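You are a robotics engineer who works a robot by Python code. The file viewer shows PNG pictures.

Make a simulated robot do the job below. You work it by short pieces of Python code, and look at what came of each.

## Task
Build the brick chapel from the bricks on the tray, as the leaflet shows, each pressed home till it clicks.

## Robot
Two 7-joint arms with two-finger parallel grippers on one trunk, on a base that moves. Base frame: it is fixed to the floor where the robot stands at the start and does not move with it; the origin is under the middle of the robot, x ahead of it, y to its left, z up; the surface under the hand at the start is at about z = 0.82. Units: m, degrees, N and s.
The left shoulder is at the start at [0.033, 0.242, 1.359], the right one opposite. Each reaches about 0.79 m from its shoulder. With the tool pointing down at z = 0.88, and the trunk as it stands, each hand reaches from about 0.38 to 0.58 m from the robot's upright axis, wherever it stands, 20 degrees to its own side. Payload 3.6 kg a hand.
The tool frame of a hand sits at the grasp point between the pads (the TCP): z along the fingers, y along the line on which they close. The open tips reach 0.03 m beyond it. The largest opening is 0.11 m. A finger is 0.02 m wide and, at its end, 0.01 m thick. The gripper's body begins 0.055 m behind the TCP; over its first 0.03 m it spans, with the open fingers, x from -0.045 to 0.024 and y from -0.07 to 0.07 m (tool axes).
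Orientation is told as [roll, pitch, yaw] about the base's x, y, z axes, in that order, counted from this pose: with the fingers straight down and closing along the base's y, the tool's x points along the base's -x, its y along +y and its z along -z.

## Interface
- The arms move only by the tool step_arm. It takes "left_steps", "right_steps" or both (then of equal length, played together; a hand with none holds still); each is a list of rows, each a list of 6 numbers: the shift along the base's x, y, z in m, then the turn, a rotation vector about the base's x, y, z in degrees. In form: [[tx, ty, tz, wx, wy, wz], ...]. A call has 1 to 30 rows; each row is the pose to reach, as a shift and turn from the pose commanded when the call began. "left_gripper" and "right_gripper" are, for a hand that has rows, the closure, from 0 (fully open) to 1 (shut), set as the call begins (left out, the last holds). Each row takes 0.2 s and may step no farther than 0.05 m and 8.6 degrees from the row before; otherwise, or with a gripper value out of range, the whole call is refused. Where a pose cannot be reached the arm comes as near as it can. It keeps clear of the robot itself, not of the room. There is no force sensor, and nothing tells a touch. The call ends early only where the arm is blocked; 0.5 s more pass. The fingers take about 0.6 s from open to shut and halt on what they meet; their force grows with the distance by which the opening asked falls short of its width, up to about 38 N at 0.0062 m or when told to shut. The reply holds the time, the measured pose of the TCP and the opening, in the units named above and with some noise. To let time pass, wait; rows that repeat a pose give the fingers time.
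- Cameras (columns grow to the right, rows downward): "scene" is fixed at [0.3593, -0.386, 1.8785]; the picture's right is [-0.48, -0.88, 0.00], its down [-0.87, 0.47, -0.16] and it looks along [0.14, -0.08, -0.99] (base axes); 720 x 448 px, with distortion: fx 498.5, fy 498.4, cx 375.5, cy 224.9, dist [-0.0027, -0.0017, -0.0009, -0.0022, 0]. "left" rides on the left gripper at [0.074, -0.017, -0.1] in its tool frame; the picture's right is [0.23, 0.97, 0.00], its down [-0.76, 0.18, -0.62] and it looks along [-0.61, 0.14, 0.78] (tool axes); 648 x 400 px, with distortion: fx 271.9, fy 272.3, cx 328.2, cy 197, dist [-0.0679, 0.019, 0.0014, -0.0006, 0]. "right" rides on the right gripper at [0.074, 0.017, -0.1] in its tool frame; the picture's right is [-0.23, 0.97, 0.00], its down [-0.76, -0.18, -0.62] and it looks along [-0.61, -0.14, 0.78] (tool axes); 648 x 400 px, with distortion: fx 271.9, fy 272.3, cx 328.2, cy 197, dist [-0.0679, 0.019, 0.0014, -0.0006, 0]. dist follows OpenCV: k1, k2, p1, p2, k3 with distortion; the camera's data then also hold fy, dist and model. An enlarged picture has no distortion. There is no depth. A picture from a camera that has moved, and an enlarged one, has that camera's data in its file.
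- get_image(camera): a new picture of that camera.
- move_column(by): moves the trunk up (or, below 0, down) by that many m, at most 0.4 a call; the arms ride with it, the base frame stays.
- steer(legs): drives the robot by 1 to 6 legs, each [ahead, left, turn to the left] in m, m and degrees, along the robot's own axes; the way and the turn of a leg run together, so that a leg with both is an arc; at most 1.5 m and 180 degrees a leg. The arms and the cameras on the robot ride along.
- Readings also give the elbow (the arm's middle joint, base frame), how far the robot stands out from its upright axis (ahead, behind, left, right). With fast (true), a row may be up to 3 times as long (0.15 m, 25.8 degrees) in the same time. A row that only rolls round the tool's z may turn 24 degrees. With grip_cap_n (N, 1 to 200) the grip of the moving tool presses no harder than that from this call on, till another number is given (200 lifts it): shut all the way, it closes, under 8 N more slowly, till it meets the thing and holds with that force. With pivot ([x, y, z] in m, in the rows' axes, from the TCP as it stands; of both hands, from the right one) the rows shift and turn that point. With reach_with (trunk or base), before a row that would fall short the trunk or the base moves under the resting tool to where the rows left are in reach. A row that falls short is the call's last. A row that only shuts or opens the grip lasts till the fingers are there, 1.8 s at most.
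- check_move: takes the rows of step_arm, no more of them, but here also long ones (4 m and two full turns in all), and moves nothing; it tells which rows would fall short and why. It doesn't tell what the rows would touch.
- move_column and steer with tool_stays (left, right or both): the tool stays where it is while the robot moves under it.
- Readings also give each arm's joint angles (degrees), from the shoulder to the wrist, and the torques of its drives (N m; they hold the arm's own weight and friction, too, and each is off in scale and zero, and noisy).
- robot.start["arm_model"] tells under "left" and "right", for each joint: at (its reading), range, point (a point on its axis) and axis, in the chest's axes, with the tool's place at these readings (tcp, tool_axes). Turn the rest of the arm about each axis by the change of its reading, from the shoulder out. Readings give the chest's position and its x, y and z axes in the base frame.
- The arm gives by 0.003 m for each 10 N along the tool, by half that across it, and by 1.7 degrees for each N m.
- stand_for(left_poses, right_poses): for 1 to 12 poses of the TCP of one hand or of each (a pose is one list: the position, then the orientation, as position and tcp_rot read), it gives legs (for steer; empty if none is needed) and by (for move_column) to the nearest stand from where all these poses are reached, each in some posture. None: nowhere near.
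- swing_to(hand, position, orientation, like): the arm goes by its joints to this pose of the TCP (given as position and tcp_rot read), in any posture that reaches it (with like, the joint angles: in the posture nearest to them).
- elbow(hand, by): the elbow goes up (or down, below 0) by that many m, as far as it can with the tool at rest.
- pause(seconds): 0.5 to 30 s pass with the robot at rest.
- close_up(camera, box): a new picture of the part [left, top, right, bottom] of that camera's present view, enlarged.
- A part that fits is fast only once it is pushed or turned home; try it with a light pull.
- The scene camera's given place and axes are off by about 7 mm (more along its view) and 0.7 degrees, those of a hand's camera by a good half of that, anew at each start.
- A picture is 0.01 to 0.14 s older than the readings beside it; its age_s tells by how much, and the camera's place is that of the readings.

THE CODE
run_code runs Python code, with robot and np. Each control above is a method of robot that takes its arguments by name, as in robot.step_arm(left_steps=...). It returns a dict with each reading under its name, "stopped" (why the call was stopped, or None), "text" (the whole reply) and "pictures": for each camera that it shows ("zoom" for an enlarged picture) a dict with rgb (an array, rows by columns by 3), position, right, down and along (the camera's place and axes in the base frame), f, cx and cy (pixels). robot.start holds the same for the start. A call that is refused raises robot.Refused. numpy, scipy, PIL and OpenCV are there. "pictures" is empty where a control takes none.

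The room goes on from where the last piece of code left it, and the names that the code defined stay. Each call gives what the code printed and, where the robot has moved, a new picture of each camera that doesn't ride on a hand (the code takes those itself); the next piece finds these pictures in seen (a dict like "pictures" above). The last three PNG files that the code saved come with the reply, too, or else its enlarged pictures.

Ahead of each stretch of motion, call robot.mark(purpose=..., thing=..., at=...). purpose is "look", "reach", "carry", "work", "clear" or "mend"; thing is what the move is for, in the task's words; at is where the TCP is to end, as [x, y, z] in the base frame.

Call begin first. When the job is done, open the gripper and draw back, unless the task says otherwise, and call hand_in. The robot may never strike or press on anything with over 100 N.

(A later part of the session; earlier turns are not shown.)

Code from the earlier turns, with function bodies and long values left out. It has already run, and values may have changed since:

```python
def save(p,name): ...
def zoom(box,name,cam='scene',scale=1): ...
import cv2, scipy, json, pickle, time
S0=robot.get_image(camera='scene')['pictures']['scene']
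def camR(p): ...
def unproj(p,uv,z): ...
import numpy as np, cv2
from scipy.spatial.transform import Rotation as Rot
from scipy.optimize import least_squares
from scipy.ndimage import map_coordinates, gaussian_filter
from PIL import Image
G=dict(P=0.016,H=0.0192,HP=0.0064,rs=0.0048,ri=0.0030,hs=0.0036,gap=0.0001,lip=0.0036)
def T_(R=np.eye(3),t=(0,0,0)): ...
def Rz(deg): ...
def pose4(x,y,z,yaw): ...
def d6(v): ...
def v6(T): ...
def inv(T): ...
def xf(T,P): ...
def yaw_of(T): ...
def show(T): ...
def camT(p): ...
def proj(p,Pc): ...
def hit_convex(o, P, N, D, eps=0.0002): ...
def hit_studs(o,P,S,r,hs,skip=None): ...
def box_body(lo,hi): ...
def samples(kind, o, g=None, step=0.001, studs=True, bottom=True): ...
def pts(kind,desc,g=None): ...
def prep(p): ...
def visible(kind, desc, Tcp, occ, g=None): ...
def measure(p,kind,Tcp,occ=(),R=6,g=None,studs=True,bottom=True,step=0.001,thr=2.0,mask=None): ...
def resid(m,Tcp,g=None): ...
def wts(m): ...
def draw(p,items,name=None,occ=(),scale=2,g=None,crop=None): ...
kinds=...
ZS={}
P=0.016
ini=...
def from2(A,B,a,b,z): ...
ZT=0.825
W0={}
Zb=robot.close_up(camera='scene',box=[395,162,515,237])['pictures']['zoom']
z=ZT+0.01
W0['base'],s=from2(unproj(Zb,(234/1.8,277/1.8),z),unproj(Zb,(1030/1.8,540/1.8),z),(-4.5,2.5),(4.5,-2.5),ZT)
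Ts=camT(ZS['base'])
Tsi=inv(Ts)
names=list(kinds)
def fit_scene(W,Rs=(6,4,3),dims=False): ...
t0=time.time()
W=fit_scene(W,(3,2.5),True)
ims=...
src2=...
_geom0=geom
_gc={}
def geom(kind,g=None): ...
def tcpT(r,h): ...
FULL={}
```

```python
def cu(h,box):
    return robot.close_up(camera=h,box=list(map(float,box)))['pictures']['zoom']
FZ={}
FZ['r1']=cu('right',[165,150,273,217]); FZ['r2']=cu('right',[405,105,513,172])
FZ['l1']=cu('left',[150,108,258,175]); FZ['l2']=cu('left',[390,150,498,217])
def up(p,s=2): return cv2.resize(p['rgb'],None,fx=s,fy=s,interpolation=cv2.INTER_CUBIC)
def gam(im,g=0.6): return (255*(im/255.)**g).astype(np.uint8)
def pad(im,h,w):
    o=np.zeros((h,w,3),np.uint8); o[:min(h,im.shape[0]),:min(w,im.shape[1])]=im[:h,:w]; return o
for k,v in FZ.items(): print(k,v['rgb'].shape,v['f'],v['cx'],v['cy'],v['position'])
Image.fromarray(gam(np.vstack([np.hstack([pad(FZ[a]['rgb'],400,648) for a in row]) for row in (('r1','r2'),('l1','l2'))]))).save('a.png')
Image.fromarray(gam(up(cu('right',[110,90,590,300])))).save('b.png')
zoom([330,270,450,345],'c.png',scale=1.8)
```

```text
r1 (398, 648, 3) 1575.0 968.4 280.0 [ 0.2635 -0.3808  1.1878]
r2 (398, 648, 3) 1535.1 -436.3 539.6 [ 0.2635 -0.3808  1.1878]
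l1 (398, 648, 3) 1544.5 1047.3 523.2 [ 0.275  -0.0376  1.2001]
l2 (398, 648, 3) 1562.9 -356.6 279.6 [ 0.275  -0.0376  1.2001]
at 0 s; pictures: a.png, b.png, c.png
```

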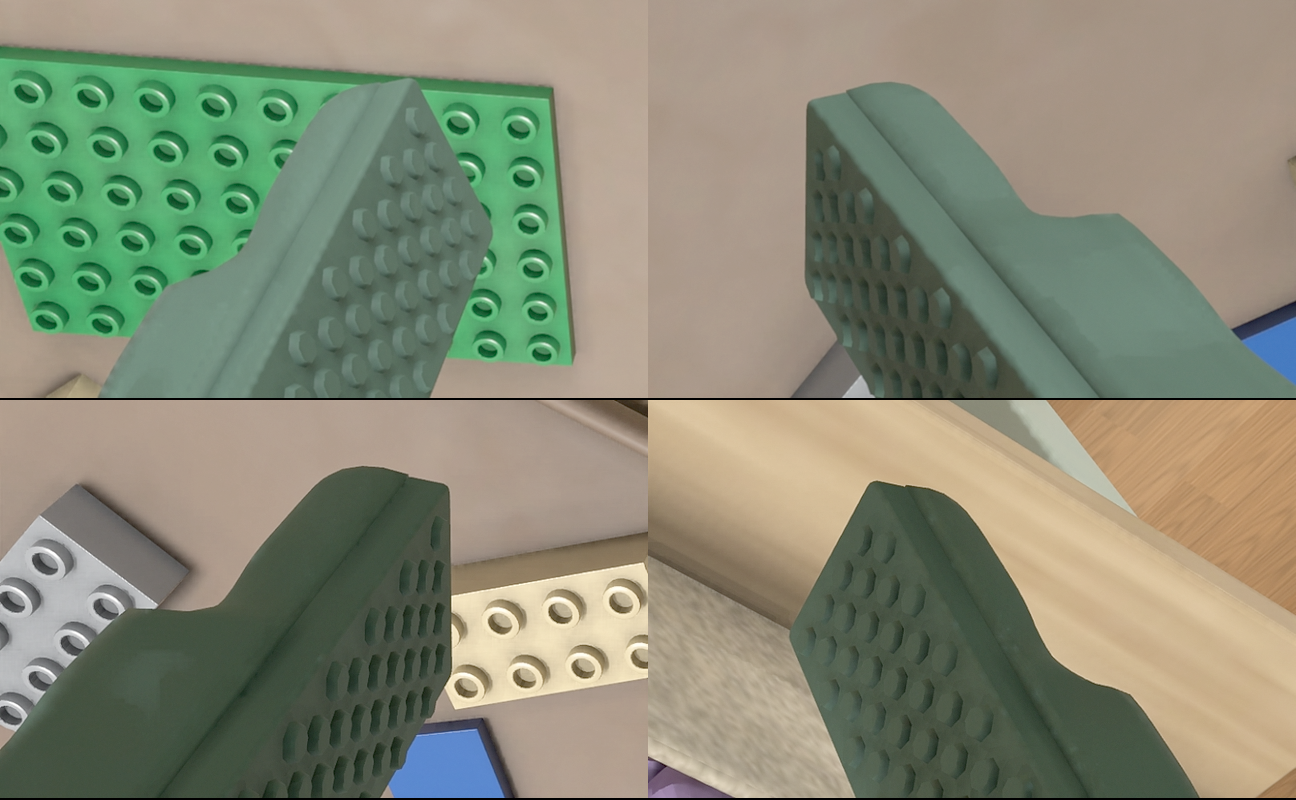

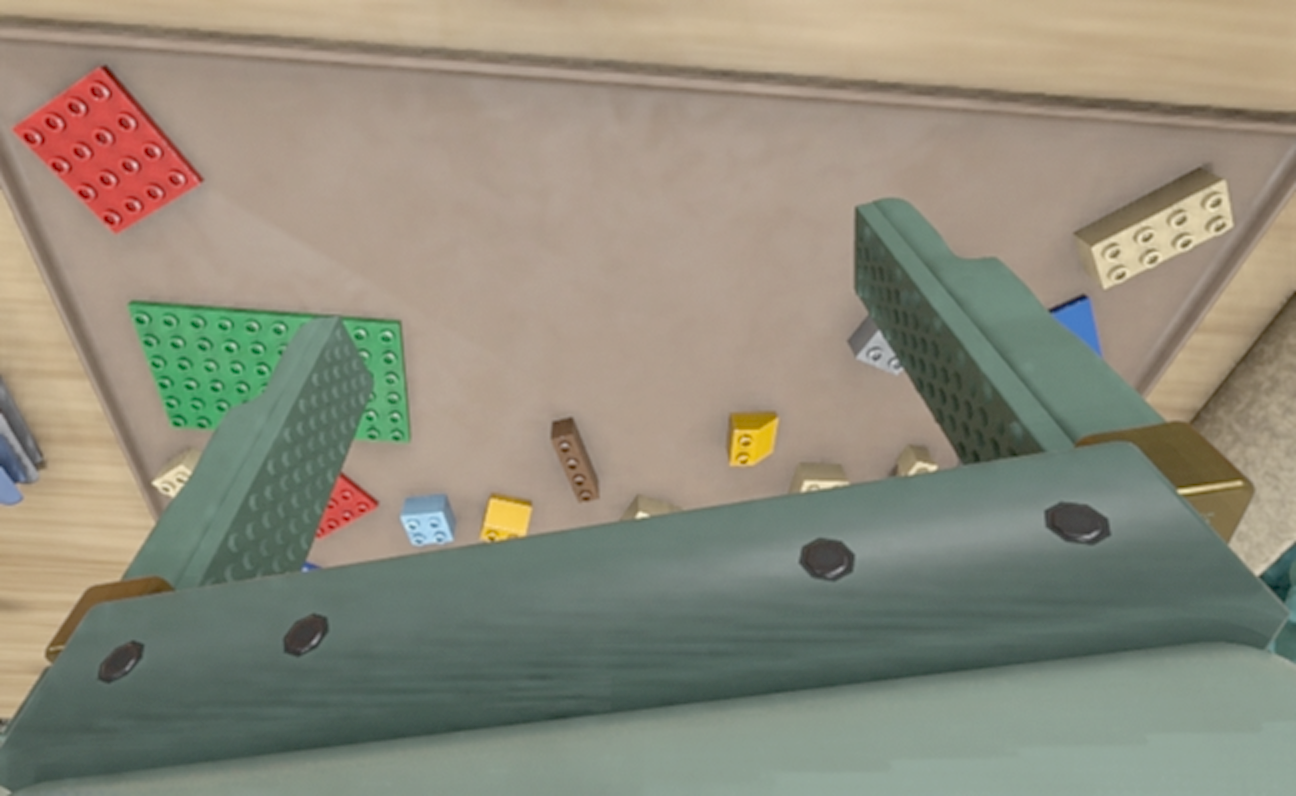

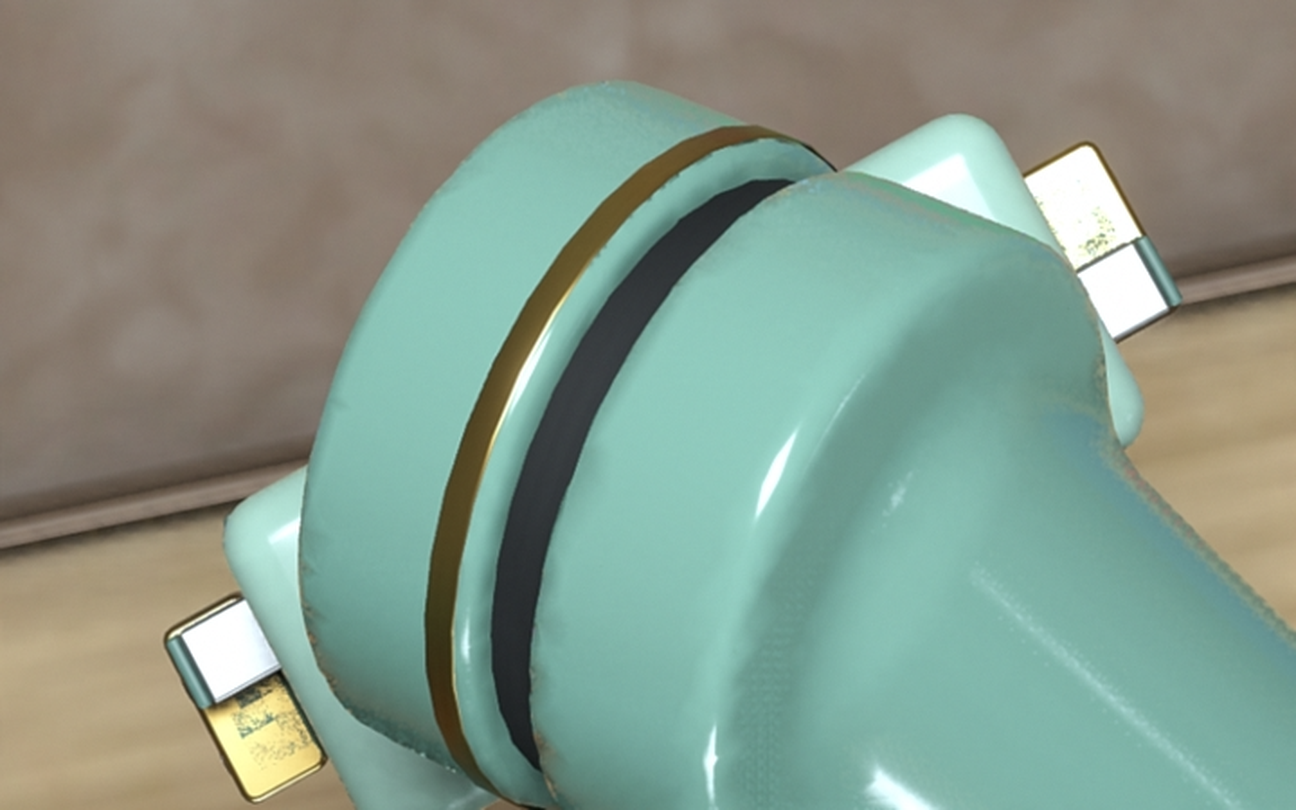

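```python
def mount(h):
    s=1 if h=='left' else -1
    M=np.array([[0.2272*s,0.9738,0],[-0.7627,0.178*s,-0.6217],[-0.6056,0.141*s,0.7832]]).T
    U,_,Vt=np.linalg.svd(M); return T_(U@Vt,(0.074,-0.017*s,-0.1))
cor=dict(r1=[(412,78),(493,233)],r2=[(159,101),(158,285)],l1=[(448,83),(451,268)],l2=[(224,81),(142,235)])
for k,c in cor.items():
    M=mount('left' if k[0]=='l' else 'right'); p=FZ[k]; y=-0.055 if k[1]=='1' else 0.055
    for uv in c:
        d=M[:3,:3]@np.array([(uv[0]-p['cx'])/p['f'],(uv[1]-p['cy'])/p['f'],1]); o=M[:3,3]
        print(k,o+d*(y-o[1])/d[1])
def sp(k,yaw,z=0.865): return [W[k][0],W[k][1],z,0,0,yaw]
for desc,kw in [('R plate',dict(right_poses=[sp('base',-18),sp('base',72)])),
   ('R lbR+plate',dict(right_poses=[sp('base',-18),sp('base',72),sp('lbR',28),sp('slR',-49),sp('redB',13)])),
   ('R all',dict(right_poses=[sp('base',-18),sp('base',72),sp('lbR',28),sp('slR',-49),sp('redB',13),sp('lbL',-26),sp('otile',-32),sp('tanD',23)])),
   ('both',dict(right_poses=[sp('base',-18),sp('base',72),sp('lbR',28),sp('slR',-49),sp('redB',13)],left_poses=[sp('base',-18),sp('base',-108),sp('lbL',-26),sp('otile',-32),sp('tanD',23),sp('slL',-93)])),
   ('L all',dict(left_poses=[sp('base',-18),sp('base',-108),sp('lbR',28),sp('slR',-49),sp('redB',13),sp('lbL',-26),sp('otile',-32),sp('tanD',23)]))]:
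    try:
        r=robot.stand_for(**kw); print(desc,r['text'])
    except Exception as e: print(desc,'ERR',e)
```

```text
r1 [ 0.0074 -0.055   0.0344]
r1 [-0.0121 -0.055   0.0343]
r2 [0.0111 0.055  0.027 ]
r2 [-0.0072  0.055   0.0269]
l1 [ 0.011  -0.055   0.0269]
l1 [-0.0076 -0.055   0.0274]
l2 [0.0104 0.055  0.0293]
l2 [-0.0084  0.055   0.0291]
R plate legs: [[0.075, -0.075, 0.0]]
by: -0.2
R lbR+plate legs: [[0.225, -0.225, 0.0], [0.0, 0.0, 15.0]]
by: -0.1
R all legs: [[0.225, -0.15, 0.0], [0.0, 0.0, 30.0]]
by: -0.1
both legs: None
by: None
L all legs: [[0.15, -0.3, 0.0], [0.0, 0.0, -90.0]]
by: -0.2
at 0 s; pictures: scene
```

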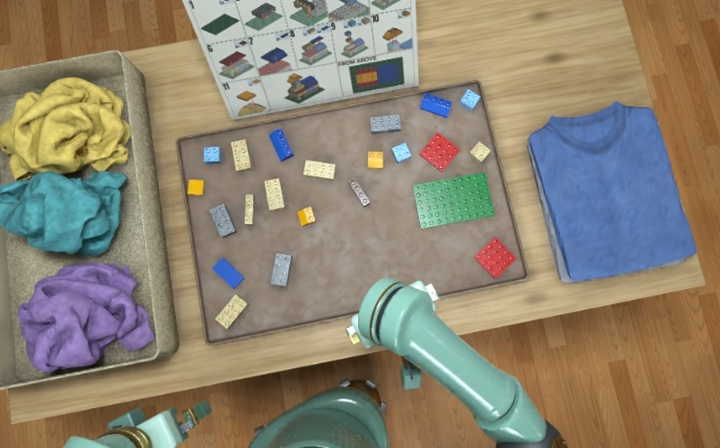

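```python
nA=np.array([0.951,-0.31]); nB=np.array([0.31,0.951])
def stand(r):
    if r.get('legs') is None: return None
    x=np.zeros(2); th=0
    for l in r['legs']:
        x=x+Rz(th)[:2,:2]@np.array(l[:2]); th+=l[2]
    return 'xy',x,'a %.3f b %.3f'%(x@nA,x@nB),'th',th,'by',r['by']
for a in (0.7,0.8,0.9,0.95,1.0,1.05,1.1,1.2,1.4):
    p=nA*a+nB*-0.3
    r=robot.stand_for(right_poses=[[p[0],p[1],0.865,0,0,-18]]); r2=robot.stand_for(right_poses=[[p[0],p[1],0.865,0,0,-18]],left_poses=[[*(p+nB*0.48),0.865,0,0,-18]])
    print(a,stand(r),'|',stand(r2))
```

```text
0.7 ('xy', array([ 0.075, -0.075]), 'a 0.095 b -0.048', 'th', 0.0, 'by', -0.2) | ('xy', array([ 0.225, -0.075]), 'a 0.237 b -0.002', 'th', 0.0, 'by', -0.2)
0.8 ('xy', array([ 0.15, -0.15]), 'a 0.189 b -0.096', 'th', 0.0, 'by', -0.2) | ('xy', array([ 0.225, -0.15 ]), 'a 0.260 b -0.073', 'th', -15.0, 'by', -0.2)
0.9 ('xy', array([ 0.225, -0.15 ]), 'a 0.260 b -0.073', 'th', 15.0, 'by', -0.2) | ('xy', array([ 0.225, -0.225]), 'a 0.284 b -0.144', 'th', -15.0, 'by', -0.2)
0.95 ('xy', array([ 0.225, -0.15 ]), 'a 0.260 b -0.073', 'th', 30.0, 'by', -0.2) | None
1.0 ('xy', array([ 0.225, -0.15 ]), 'a 0.260 b -0.073', 'th', 30.0, 'by', -0.2) | None
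1.05 ('xy', array([ 0.15 , -0.375]), 'a 0.259 b -0.310', 'th', 60.0, 'by', -0.2) | ('xy', array([ 1.2, -0.6]), 'a 1.327 b -0.199', 'th', 30.0, 'by', -0.1)
1.1 ('xy', array([ 1.2, -0.6]), 'a 1.327 b -0.199', 'th', 30.0, 'by', -0.1) | ('xy', array([ 1.2, -0.6]), 'a 1.327 b -0.199', 'th', 30.0, 'by', -0.1)
1.2 ('xy', array([ 1.2, -0.6]), 'a 1.327 b -0.199', 'th', 30.0, 'by', 0.0) | ('xy', array([ 1.2, -0.6]), 'a 1.327 b -0.199', 'th', 30.0, 'by', 0.0)
1.4 ('xy', array([ 1.125, -0.9  ]), 'a 1.349 b -0.507', 'th', 60.0, 'by', 0.0) | None
at 0 s; pictures: scene
```

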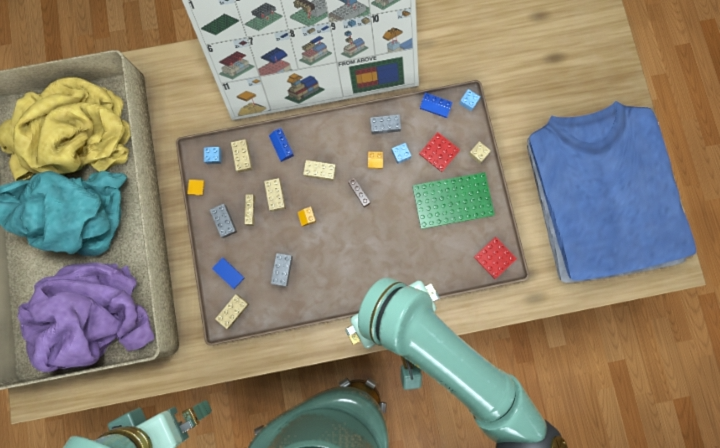

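```python
AM=robot.start['arm_model']
def fk(h,q,jac=False):
    m=AM[h]; T=np.eye(4); ax=[];pt=[]
    for i in range(7):
        a=np.array(m['axis'][i]); a/=np.linalg.norm(a); p=np.array(m['point'][i])
        ax.append(T[:3,:3]@a); pt.append(T[:3,:3]@p+T[:3,3])
        th=np.radians(q[i]-m['at'][i]); K=np.array([[0,-a[2],a[1]],[a[2],0,-a[0]],[-a[1],a[0],0]])
        R=np.eye(3)+np.sin(th)*K+(1-np.cos(th))*K@K
        T=T@T_(R,p-R@p)
    Tt=T@T_(np.array(m['tool_axes']).T,m['tcp'])
    if not jac: return Tt,pt
    J=np.array([np.r_[np.cross(a,Tt[:3,3]-p),a] for a,p in zip(ax,pt)]).T
    return Tt,pt,J
def toolT(x,y,z,yaw): return T_(Rz(yaw)@np.diag([-1.,1,-1]),(x,y,z))
def ik(h,Tg,q,n=40,null=0.15):
    rg=np.array(AM[h]['range']); mid=rg.mean(1); half=(rg[:,1]-rg[:,0])/2; q=np.array(q,float)
    for it in range(n):
        T,pt,J=fk(h,q,True); e=np.r_[Tg[:3,3]-T[:3,3],0.3*cv2.Rodrigues(Tg[:3,:3]@T[:3,:3].T)[0][:,0]]; J=J.copy(); J[3:]*=0.3
        Ji=J.T@np.linalg.inv(J@J.T+1e-5*np.eye(6)); u=(q-mid)/half
        dq=Ji@e+(np.eye(7)-Ji@J)@(-null*u**3*(it<n-5))
        dq*=min(1,0.25/abs(dq).max()); q=np.clip(q+np.degrees(dq),rg[:,0],rg[:,1])
    T,pt=fk(h,q); err=np.linalg.norm(Tg[:3,3]-T[:3,3])+0.3*np.linalg.norm(cv2.Rodrigues(Tg[:3,:3]@T[:3,:3].T)[0])
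    return q,err,np.minimum(q-rg[:,0],rg[:,1]-q).min(),pt[3]
def chestT(x,y,th,z,pitch=3,fx=0.014): return pose4(x,y,0,th)@T_(Rot.from_euler('y',pitch,degrees=True).as_matrix(),(fx,0,z))
q0=np.array(AM['right']['at'])
for st in [(0.21,-0.17,20,1.24)]:
    C=chestT(*st); print(st,xf(C,[0.0195,-0.2415,0]))
    qh,_,_,_=ik('right',inv(C)@toolT(0.58,-0.48,0.92,-18),q0,80)
    for k in ['base','redB','lbR','slR','grayN','brown','slL','lbL','otile','grayL','grayF','tanD']:
        s=''
        for yaw in (-150,-108,-60,-18,30,72):
            q=qh
            for t in (0.33,0.66,1):
                q,e,mg,el=ik('right',inv(C)@toolT(*(np.array([0.58,-0.48,0.92,-18])*(1-t)+t*np.array([W[k][0],W[k][1],0.865,yaw]))),q,20)
            s+=' %4d:%s%3d'%(yaw,'X' if e>0.002 else ' ',mg)
            if yaw==-18: qq=q.round(); ee=xf(C,el)
        print('%6s'%k,s,qq,ee)
```

```text
(0.21, -0.17, 20, 1.24) [ 0.3241 -0.3855  1.239 ]
  base  -150:X  0 -108:   0  -60:X  0  -18:   3   30:   8   72:  12 [-17.   7.  67. 121. 132. 161.  92.] [ 0.2579 -0.4765  0.9468]
  redB  -150:  12 -108:X  0  -60:   1  -18:   7   30:  12   72:  13 [-21.  -8.  92. 126. 140. 156.  71.] [ 0.1997 -0.4124  0.9529]
   lbR  -150:X  0 -108:X  0  -60:  43  -18:  44   30:  39   72:  36 [ 41.  33.  85.  62. 104. 119.  88.] [ 0.5337 -0.515   1.0457]
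code14:22: RuntimeWarning: divide by zero encountered in scalar divide
  dq*=min(1,0.25/abs(dq).max()); q=np.clip(q+np.degrees(dq),rg[:,0],rg[:,1])
   slR  -150:X  0 -108:X  0  -60:  43  -18:  35   30:  27   72:  25 [ 39.  22.  77.  75. 103. 129.  89.] [ 0.5316 -0.4606  1.0168]
 grayN  -150:X  0 -108:X  0  -60:  26  -18:  13   30:  12   72:  14 [ 25.  11.  55.  92. 105. 150.  96.] [ 0.4732 -0.4198  0.9658]
 brown  -150:X  0 -108:X  0  -60:X  0  -18:X  0   30:   4   72:   9 [-10.  15.  27. 125. 126. 164. 129.] [ 0.317  -0.4857  0.9425]
   slL  -150:X  0 -108:X  0  -60:   5  -18:  16   30:  14   72:  15 [ 33.  -7.  34.  89. 101. 142. 127.] [ 0.4845 -0.3041  0.9827]
   lbL  -150:X  0 -108:X  0  -60:X  0  -18:   7   30:  12   72:  18 [ 47. -16.  33.  65. 105. 121. 155.] [ 0.5172 -0.2417  1.0387]
 otile  -150:X  0 -108:X  0  -60:X  0  -18:   2   30:   9   72:  15 [ 40. -20.  20.  71. 106. 128. 161.] [ 0.4802 -0.2251  1.02  ]
 grayL  -150:X  0 -108:X  0  -60:X  0  -18:   7   30:   5   72:   9 [ 20. -15.   2.  99.  99. 153. 149.] [ 0.4048 -0.2691  0.9598]
 grayF  -150:X  0 -108:X  0  -60:X  0  -18:   1   30:X  0   72:   3 [-10. -18.  -4. 132.  86. 163. 134.] [ 0.2538 -0.3052  0.9447]
  tanD  -150:X  0 -108:X  0  -60:X  0  -18:   2   30:X  0   72:   0 [ -5. -20. -25. 118.  86. 158. 162.] [ 0.2676 -0.2781  0.9504]
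at 0 s; pictures: none, as the robot has not moved
```

```python
import warnings; warnings.filterwarnings('ignore')
# analytic-ish: sample self motion once for a table of targets is slow, so use numeric IK with a max-margin null step
def ik2(h,Tg,q,n=25):
    rg=np.array(AM[h]['range']); q=np.array(q,float)
    for it in range(n):
        T,pt,J=fk(h,q,True); e=np.r_[Tg[:3,3]-T[:3,3],0.3*cv2.Rodrigues(Tg[:3,:3]@T[:3,:3].T)[0][:,0]]; J=J.copy(); J[3:]*=0.3
        Ji=J.T@np.linalg.inv(J@J.T+1e-5*np.eye(6))
        gr=np.exp(-(q-rg[:,0])/12)-np.exp(-(rg[:,1]-q)/12); gr/=abs(gr).sum()+0.05
        dq=Ji@e+(np.eye(7)-Ji@J)@(0.35*gr*(it<n-3))
        dq*=min(1,0.4/(abs(dq).max()+1e-9)); q=np.clip(q+np.degrees(dq),rg[:,0],rg[:,1])
    T,pt=fk(h,q); err=np.linalg.norm(Tg[:3,3]-T[:3,3])+0.3*np.linalg.norm(cv2.Rodrigues(Tg[:3,:3]@T[:3,:3].T)[0])
    return q,err,np.minimum(q-rg[:,0],rg[:,1]-q).min(),pt[3]
keys=[('base',-18,0.875),('base',-18,0.94),('base',72,0.875),('base',72,0.99),('redB',13,0.86),('lbR',28,0.865),('slR',-49,0.865),('lbL',64,0.865),('otile',58,0.86),('grayF',52,0.865),('grayF',52,0.93),('tanD',23,0.865),('tanD',23,0.93),('btile',19,0.86),('osR',-30,0.9)]
res=[]; t0=time.time()
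qi=np.array([15,15,50,95,105,135,90.])
for a0 in (0.22,0.255):
 for th in (10,25,40):
  for bs in (-0.33,-0.26,-0.19):
   for z in (1.26,1.31,1.36):
    phi=np.radians(th+18); b0=bs+0.242*np.cos(phi)-0.033*np.sin(phi); xy=nA*a0+nB*b0
    Ci=inv(chestT(xy[0],xy[1],th,z)); mg=[]
    for k,yaw,zz in keys:
        q,e,m,el=ik2('right',Ci@toolT(W[k][0],W[k][1],zz,yaw),qi,14); mg.append(m if e<0.003 else -e*1000)
    res.append((min(mg),a0,th,bs,z,xy,np.round(mg)))
res.sort(key=lambda r:-r[0]); print(time.time()-t0)
for r in res[:25]: print(*r)
```

```text
11.035268306732178
10.771359476235023 0.255 25 -0.26 1.36 [ 0.2098 -0.1794] [17. 17. 18. 12. 11. 36. 37. 20. 17. 23. 18. 11. 15. 13. 20.]
8.602656233448743 0.22 40 -0.26 1.36 [ 0.1597 -0.2201] [18. 17. 16. 12.  9. 35. 35. 27. 22. 22. 18. 10. 16. 13. 21.]
7.794201429076111 0.255 40 -0.19 1.36 [ 0.2147 -0.1644] [24. 19. 19. 12. 12. 17. 34. 25. 23. 18.  8.  9. 16. 13. 22.]
5.126037976936786 0.255 40 -0.26 1.36 [ 0.193 -0.231] [13. 13. 11. 12.  5. 35. 39. 24. 21. 22. 15.  6. 14. 11. 16.]
3.6643171715527494 0.255 25 -0.26 1.31 [ 0.2098 -0.1794] [19. 21. 20.  5. 11. 47. 45. 22. 20. 20.  4. 14.  4. 16. 16.]
3.486146300085455 0.255 10 -0.26 1.31 [ 0.2233 -0.1378] [23. 22. 25.  5. 17. 25. 34. 15. 12. 24.  3. 16.  4. 16. 20.]
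3.2001681710715246 0.255 40 -0.26 1.31 [ 0.193 -0.231] [13. 16. 11.  4.  4. 39. 43. 26. 24. 18.  5. 12.  3. 15. 16.]
2.3330699092376825 0.22 25 -0.26 1.31 [ 0.1765 -0.1685] [23. 26. 25.  5. 14. 34. 38. 23. 19. 24.  2. 16.  3. 18. 20.]
2.2616318603731074 0.22 40 -0.26 1.31 [ 0.1597 -0.2201] [18. 21. 17.  4.  7. 39. 43. 28. 24. 21.  2. 14.  3. 17. 21.]
2.2379580627846565 0.22 40 -0.19 1.31 [ 0.1814 -0.1535] [25.  8. 24.  5. 18. 17. 37. 29. 26. 13.  2. 17.  4. 19. 29.]
2.058971552938033 0.255 25 -0.19 1.31 [ 0.2315 -0.1128] [25.  7. 26.  5. 23. 20. 45. 25. 24. 13.  2. 18.  7. 20. 22.]
-10.158208192967349 0.255 40 -0.19 1.31 [ 0.2147 -0.1644] [ 22.   8.  20.   5.  15.  30.  37.  28.  26.  11. -10.  15.   6.  17.  23.]
-18.153268361690138 0.255 25 -0.33 1.31 [ 0.1881 -0.246 ] [ 11.  13.  16.   2. -18.  46.  36.  18.  14.  23.   3.   9.   6.  11.  15.]
-20.80862748394825 0.255 25 -0.33 1.36 [ 0.1881 -0.246 ] [  9.  11.  13.  11. -21.  44.  34. -21.  -9.  22.  21.   5.  10.   7.  19.]
-22.793805571499668 0.22 25 -0.33 1.31 [ 0.1548 -0.2351] [ 16.  18.  21.   3.   3.  48.  35. -23.  -4.  24.   3.  11.   6.  12.  20.]
-31.5745914088202 0.22 10 -0.26 1.31 [ 0.1901 -0.127 ] [ 26.  23.  26.   5.  21. -32.  21. -14.  11.  25.   2.  17.   4.  17.  25.]
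-32.471597964914025 0.255 10 -0.26 1.36 [ 0.2233 -0.1378] [ 21.  18.  23.  12.  17. -32.  23.  -9.  10.  24.  22.  13.  16.  14.  23.]
-41.50649225215486 0.255 25 -0.19 1.36 [ 0.2315 -0.1128] [ 28.  19.  26.  12.  22. -42.  35.  23.  20.  21.  10.  15.  18.  17.  23.]
-42.32991145364924 0.22 40 -0.33 1.31 [ 0.138  -0.2867] [ 10.  13.  12.   3. -42.  46.  41.  28.  22.  24.   2.  10.   6.  13.  16.]
-43.47029482151988 0.255 10 -0.33 1.31 [ 0.2016 -0.2044] [ 17.   9.  25. -43.   8.  46.  32. -35. -27.  22.   3.   9.   7.  10.  19.]
-44.01144018704224 0.22 25 -0.19 1.31 [ 0.1982 -0.102 ] [ 27.   7.  27.   6.  26. -44.  34.  26.  23.  17.   4.  19.   5.  21.  26.]
-45.83112056035496 0.22 40 -0.33 1.36 [ 0.138  -0.2867] [  9.  11.  10.  11. -46.  41.  33. -27. -26.  22.  21.   5.  12.   9.  18.]
-53.17801738365847 0.255 10 -0.19 1.31 [ 0.245  -0.0713] [ 28.   4.  28.   6.  29. -53.  27.  20.  19.  18.   5.  20.   6.  21.  23.]
-64.12175187291749 0.22 40 -0.19 1.36 [ 0.1814 -0.1535] [ 29.  20.  24.  12.  16. -64.  32.  27.  23.  18.  11.  13.  17.  15.  27.]
-64.93877141896371 0.22 10 -0.26 1.36 [ 0.1901 -0.127 ] [ 24.  22.  27.  12.  20. -65. -22. -54. -24.  24.  21.  14.  17.  14.  25.]
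at 0 s; pictures: none, as the robot has not moved
```

```python
from scipy.spatial import ConvexHull
def hull(Pts):
    Pts=np.array(Pts,float); H=ConvexHull(Pts); eq=np.unique(H.equations.round(7),axis=0); return eq[:,:3],-eq[:,3]
def grip_shapes(o,mg=0.0008):
    sh=[]
    for s in (-1,1):
        y0=o/2-mg
        sh.append([(sx*(w+mg),s*y,z) for sx in(-1,1) for (w,z) in ((0.0095,0.030+mg),(0.014,-0.055)) for y in (y0,o/2+0.0105+mg)])
        sh.append([(sx*(w+mg),s*y,z) for sx in(-1,1) for (w,z,t) in ((0.011,0.016,0.0105),(0.011,0.011,0.018),(0.014,-0.055,0.020)) for y in (y0,o/2+t+mg)])
    sh.append([(x,y,z) for x in (-0.045,0.0245+mg) for y in (-0.085,0.085) for z in (-0.09,-0.054+mg)])
    return sh
HE=np.eye(4)   # correction of right hand camera (camera frame)
MR=mount('right')
def grip_occ(o,HEc=None):
    Tct=inv(MR@(HE if HEc is None else HEc))
    return [(hull(s),Tct) for s in grip_shapes(o)]
def box_for(Pc,h='right',margin=10,minw=108):
    p=FULL[h] if h!='scene' else S0
    uv=proj(p,Pc); lo=uv.min(0)-margin; hi=uv.max(0)+margin; c=(lo+hi)/2
    Wd,Ht=(648,400) if h!='scene' else (720,448)
    w=max(hi[0]-lo[0],(hi[1]-lo[1])*Wd/Ht,minw if h!='scene' else 120); w=min(w,Wd); hh=w*Ht/Wd
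    c=np.clip(c,[w/2,hh/2],[Wd-w/2,Ht-hh/2]); return [c[0]-w/2,c[1]-hh/2,c[0]+w/2,c[1]+hh/2]
STA=[]
def station(ks,opening,margin=10):
    full=robot.get_image(camera='right')['pictures']['right']; Tc=camT(full); st=dict(full=full,Tc=Tc,pics={},o=opening,d=np.zeros(6))
    for k in ks:
        Pc=xf(inv(Tc@HE)@pose4(*W[k]),geom(kinds[k])['V'])
        st['pics'][k]=cu('right',box_for(Pc,margin=margin))
    return st
st=station(['redB','base','brown','osL','tanD','lbM','osR'],0.11); STA.append(st)
im=up(FULL['right']).copy()
for s in grip_shapes(0.11):
    uv=proj(FULL['right'],xf(inv(MR),s))*2
    hh=cv2.convexHull(uv.astype(np.int32)); cv2.polylines(im,[hh],True,(255,0,255),1)
Image.fromarray(im).save('a.png')
rows=[[-0.02*t,0.33*t,0,0,0,0] for t in np.linspace(0.1,1,10)]
print(robot.check_move(left_steps=rows)['text'])
```

```text
every row is in reach
at 0 s; pictures: scene, a.png
```

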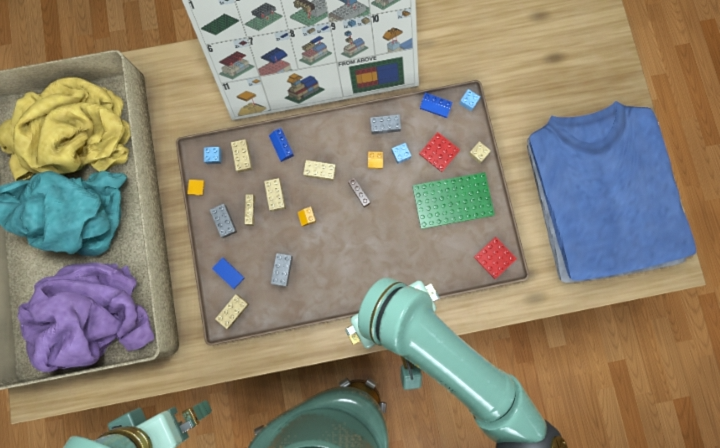

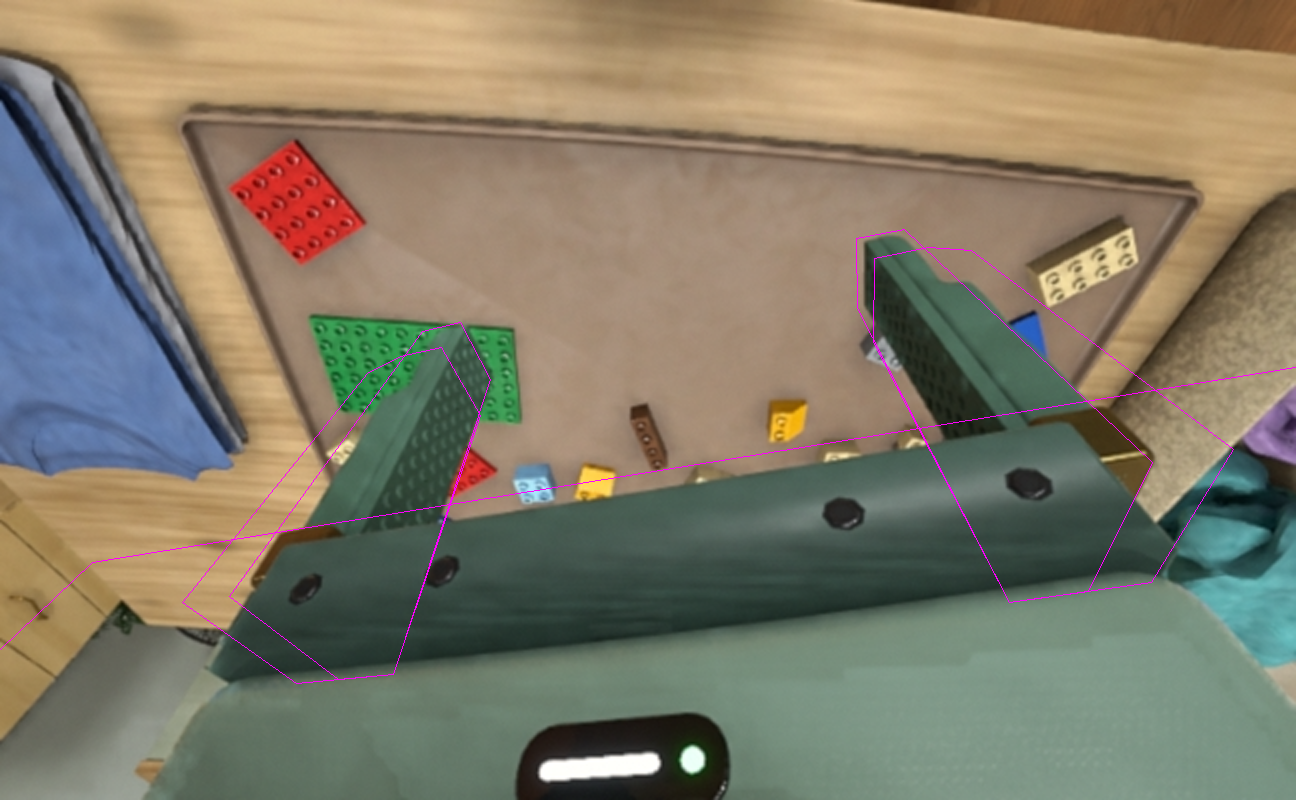

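```python
def ease(n):
    t=np.arange(1,n+1)/n; return 0.5*t+0.5*(3*t**2-2*t**3)
robot.mark(purpose='clear',thing='left hand, out of the way of the bricks',at=[0.33,0.31,1.10])
r=robot.step_arm(left_steps=[[-0.02*t,0.33*t,0,0,0,0] for t in ease(9)]); print(r['text'])
th=np.radians(25); V=np.array([[np.sin(th),-(1-np.cos(th))],[1-np.cos(th),np.sin(th)]])/th
leg=np.linalg.solve(V,[0.206,-0.178]); print(leg)
robot.mark(purpose='reach',thing='the bricks on the tray',at=[0.68,-0.397,1.087])
r=robot.steer(legs=[[float(leg[0]),float(leg[1]),25]]); print(r['text']); LAST=r
```

```text
t: 2.3
left_position: [0.3288, 0.3117, 1.1006]
left_tcp_rot: [-0.1, 0.0, -0.1]
left_opening: 0.11
left_joint angles: [48.7, 70.5, -55.4, 129.2, 112.7, -113.6, 91.5]
left_joint torques: [8.6, 6.77, 6.38, 2.09, 0.28, 0.02, 0.02]
left_elbow: [0.1368, 0.5269, 1.2836]
right_position: [0.3378, -0.3989, 1.0873]
right_tcp_rot: [0.1, -0.1, -0.1]
right_opening: 0.11
right_joint angles: [8.7, 48.0, 3.7, 119.8, 161.6, 163.9, 127.8]
right_joint torques: [10.44, 9.69, 5.93, 3.76, -0.06, 0.17, 0.11]
right_elbow: [0.0862, -0.4753, 1.1561]
left joints allow a turn about the tool's z of: [290.0, -80.0]
trunk travel left (down, up): [-0.473, 0.29]
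robot x, y, heading: [-0.0011, -0.0001, 0.1]
stands out: [0.397, 0.27, 0.6, 0.551]
chest position: [0.0131, 0.0004, 1.359]
chest axes: [[0.9993, -0.0001, -0.0375], [0.0001, 1.0, 0.0], [0.0375, 0.0, 0.9993]]
[ 0.1639 -0.2201]
t: 4.9
left_position: [0.3692, 0.2423, 1.1009]
left_tcp_rot: [0.0, 0.0, 25.2]
left_opening: 0.11
left_joint angles: [48.8, 70.4, -55.5, 129.2, 112.7, -113.8, 91.7]
left_joint torques: [8.08, 6.49, 6.32, 1.71, 0.26, 0.0, 0.02]
left_elbow: [0.1016, 0.3568, 1.2871]
right_position: [0.6828, -0.3956, 1.0862]
right_tcp_rot: [0.0, 0.1, 25.4]
right_opening: 0.11
right_joint angles: [8.7, 48.1, 3.7, 119.8, 161.6, 163.9, 127.8]
right_joint torques: [9.87, 8.79, 6.11, 3.6, -0.03, 0.09, 0.06]
right_elbow: [0.4845, -0.5719, 1.1567]
trunk travel left (down, up): [-0.473, 0.29]
robot x, y, heading: [0.2064, -0.1812, 25.2]
stands out: [0.398, 0.327, 0.599, 0.551]
chest position: [0.2187, -0.1728, 1.3586]
chest axes: [[0.9031, 0.4278, -0.038], [-0.4281, 0.9038, 0.0005], [0.0345, 0.0158, 0.9993]]
at 5 s; pictures: scene
```

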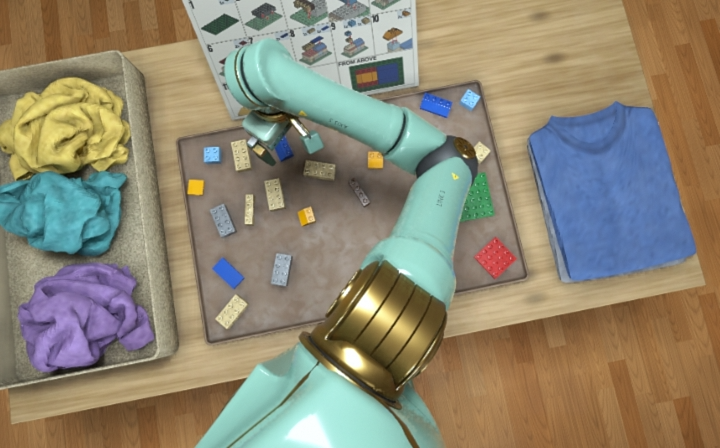

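```python
r=robot.get_image(camera='right'); p=r['pictures']['right']
draw(p,[(kinds[k],inv(camT(p))@pose4(*W[k])) for k in names if (inv(camT(p))@pose4(*W[k]))[2,3]>0.1],'a.png',occ=grip_occ(0.11))
r=robot.get_image(camera='left'); Image.fromarray(up(r['pictures']['left'])).save('b.png')
```

```text
at 5 s; pictures: a.png, b.png
```

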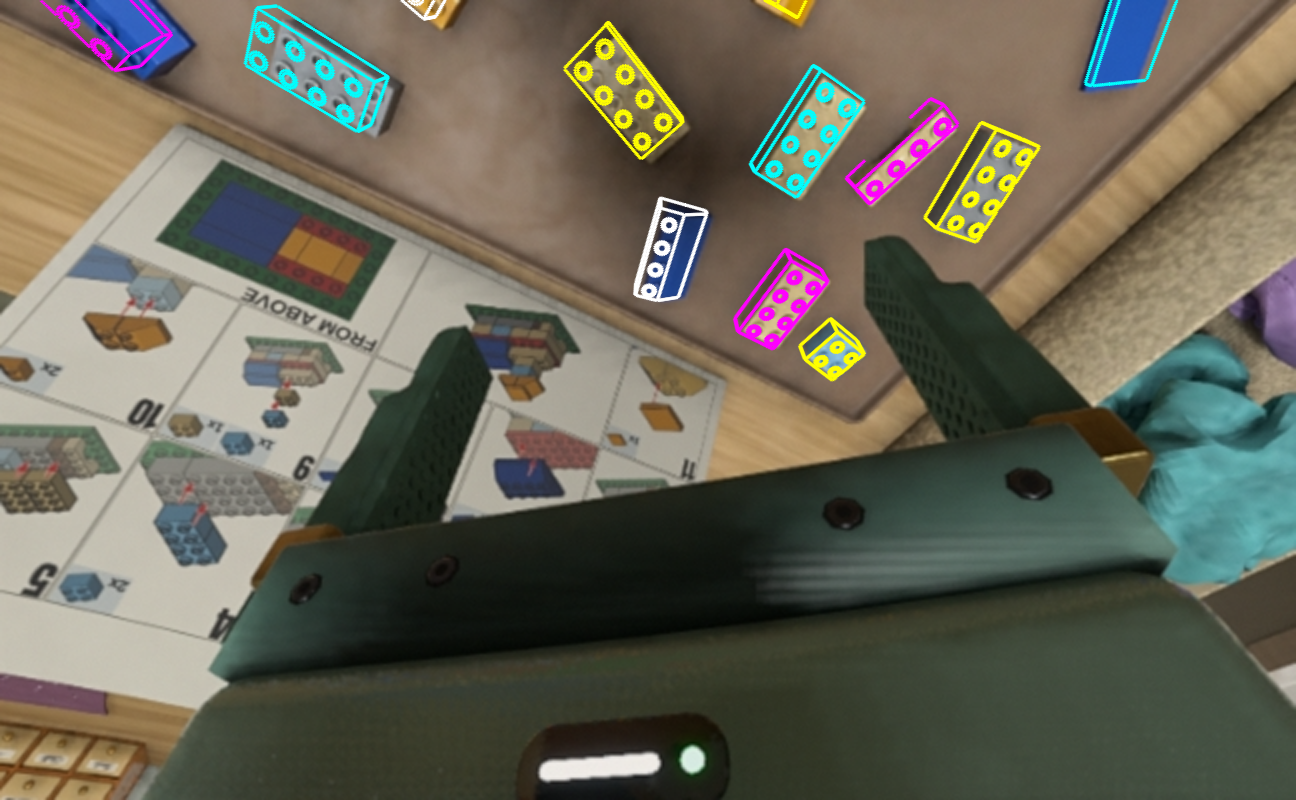

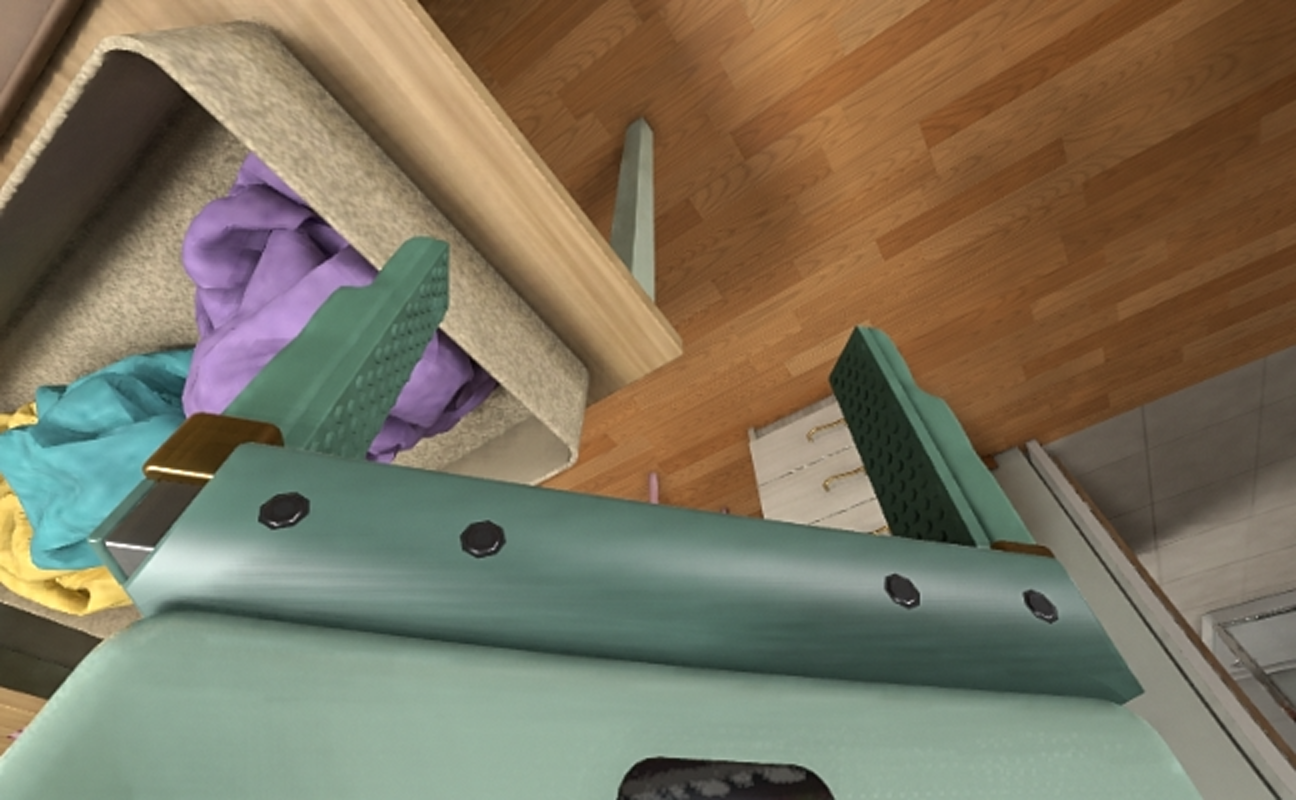

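```python
z=cu('right',[0,195,190,312]); Image.fromarray(up(z)[::-1,::-1]).save('a.png')
st=station(['grayN','tanC','slL','tanB','arch','grayL','tanA','lbL'],0.11); STA.append(st)
SC=np.eye(4)
def coarse(p,kind,Tcp,occ,rng=40):
    # 2D shift search on gradient image, returns shift (px) and score
    F=prep(p); gx=np.gradient(F,axis=1); gy=np.gradient(F,axis=0)
    o=inv(Tcp)[:3,3]; desc=samples(kind,o,None,0.0015); desc=desc[visible(kind,desc,Tcp,occ)]
    Pp,Tn=pts(kind,desc); uv=proj(p,xf(Tcp,Pp)); t=proj(p,xf(Tcp,Pp+Tn*1e-4))-uv; t/=np.linalg.norm(t,axis=1,keepdims=True); n=np.c_[-t[:,1],t[:,0]]
    ang=(np.round(np.arctan2(n[:,1],n[:,0])/(np.pi/12)).astype(int))%12
    sc=np.zeros((2*rng+1,2*rng+1)); h,w=F.shape[:2]
    for a in range(12):
        if not (ang==a).any(): continue
        g=np.linalg.norm(gx*np.cos(a*np.pi/12)+gy*np.sin(a*np.pi/12),axis=-1); g=gaussian_filter(np.sqrt(np.minimum(g,15)),1.2)
        gp=np.pad(g,3*rng,constant_values=g.mean())
        for (u,v),d in zip(np.round(uv[ang==a]).astype(int),desc[ang==a]):
            if -rng<u<w+rng and -rng<v<h+rng: sc+=(1.5 if d[0]==0 else 0.7)*gp[v+2*rng:v+4*rng+1,u+2*rng:u+4*rng+1]
    j,i=np.unravel_index(sc.argmax(),sc.shape); return np.array([i-rng,j-rng]),sc.max()/sc.mean()
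def shiftT(p,Tcp,s):
    T=Tcp.copy(); T[:2,3]+=s/p['f']*T[2,3]; return T
def fit_free(p,kind,Tcp,occ,Rs=(8,5,3),sig=(0.004,0.02)):
    T0=Tcp.copy()
    for R in Rs:
        m=measure(p,kind,Tcp,occ,R=R); w=wts(m)
        f=lambda x:np.r_[resid(m,T0@d6(x))*w,x[:3]/sig[0],x[3:]/sig[1]]
        s=least_squares(f,v6(inv(T0)@Tcp),loss='cauchy',f_scale=0.7,x_scale=[1e-3]*3+[1e-2]*3,max_nfev=15); Tcp=T0@d6(s.x)
    return Tcp,m,np.median(abs(s.fun))
OBS=[]; ims=[]
for si,st in enumerate(STA):
    occ=grip_occ(st['o'])
    for k,p in st['pics'].items():
        Tcp=inv(st['Tc'])@pose4(*W[k]); s,q=coarse(p,kinds[k],Tcp,occ,70); T,m,md=fit_free(p,kinds[k],shiftT(p,Tcp,s),occ)
        print(si,k,s,round(q,2),round(md,2),len(m['uv']),show(st['Tc']@T)); OBS.append(dict(s=si,k=k,m=m,T=T))
        ims.append(pad(cv2.resize(draw(p,[(kinds[k],T)],occ=occ),None,fx=0.3,fy=0.3,interpolation=cv2.INTER_AREA),240,389))
ims+=[ims[0]*0]*(16-len(ims))
Image.fromarray(np.vstack([np.hstack(ims[i*4:i*4+4]) for i in range(4)])).save('b.png')
```

```text
0 redB [51 -2] 1.86 0.65 816 [0.3266 -0.6380 0.8320 | r -0.00 p -0.00 y -166.59]
0 base [ 41 -11] 1.79 0.85 1463 [0.4729 -0.6234 0.8300 | r -0.00 p 0.00 y -108.40]
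0 brown [ 27 -20] 2.57 0.81 435 [0.5803 -0.4598 0.8286 | r -0.00 p 0.00 y -176.51]
0 osL [ 20 -20] 2.86 0.45 325 [0.5874 -0.3398 0.8287 | r 0.00 p 0.00 y 169.48]
0 tanD [  2 -16] 1.99 0.66 535 [0.4854 -0.1217 0.8297 | r -0.00 p -0.00 y -67.04]
0 lbM [ 32 -19] 2.49 0.54 254 [0.6130 -0.5786 0.8285 | r 0.00 p 0.00 y -95.67]
0 osR [ 29 -18] 3.2 0.52 131 [0.6265 -0.5236 0.8287 | r 0.00 p 0.00 y -120.05]
1 grayN [59 30] 1.81 1.08 452 [0.6912 -0.5750 0.8372 | r 0.00 p 0.00 y -112.60]
1 tanC [29 21] 1.93 0.73 553 [0.6685 -0.4094 0.8359 | r -0.00 p 0.00 y -127.33]
1 slL [24  2] 2.17 0.61 470 [0.7558 -0.3650 0.8326 | r 0.00 p 0.00 y 176.62]
1 tanB [11 10] 1.89 0.63 513 [0.6657 -0.3062 0.8341 | r 0.00 p 0.00 y 163.40]
1 arch [5 9] 2.14 0.7 327 [0.6621 -0.2471 0.8337 | r 0.00 p 0.00 y 151.25]
1 grayL [-8 13] 1.93 1.04 529 [0.6696 -0.1910 0.8346 | r 0.00 p 0.00 y 175.86]
1 tanA [15 -1] 1.94 0.71 570 [0.7736 -0.2823 0.8322 | r 0.00 p 0.00 y 163.58]
1 lbL [10 -3] 2.27 0.97 381 [0.8048 -0.2294 0.8318 | r -0.00 p 0.00 y -115.97]
at 5 s; pictures: a.png, b.png
```

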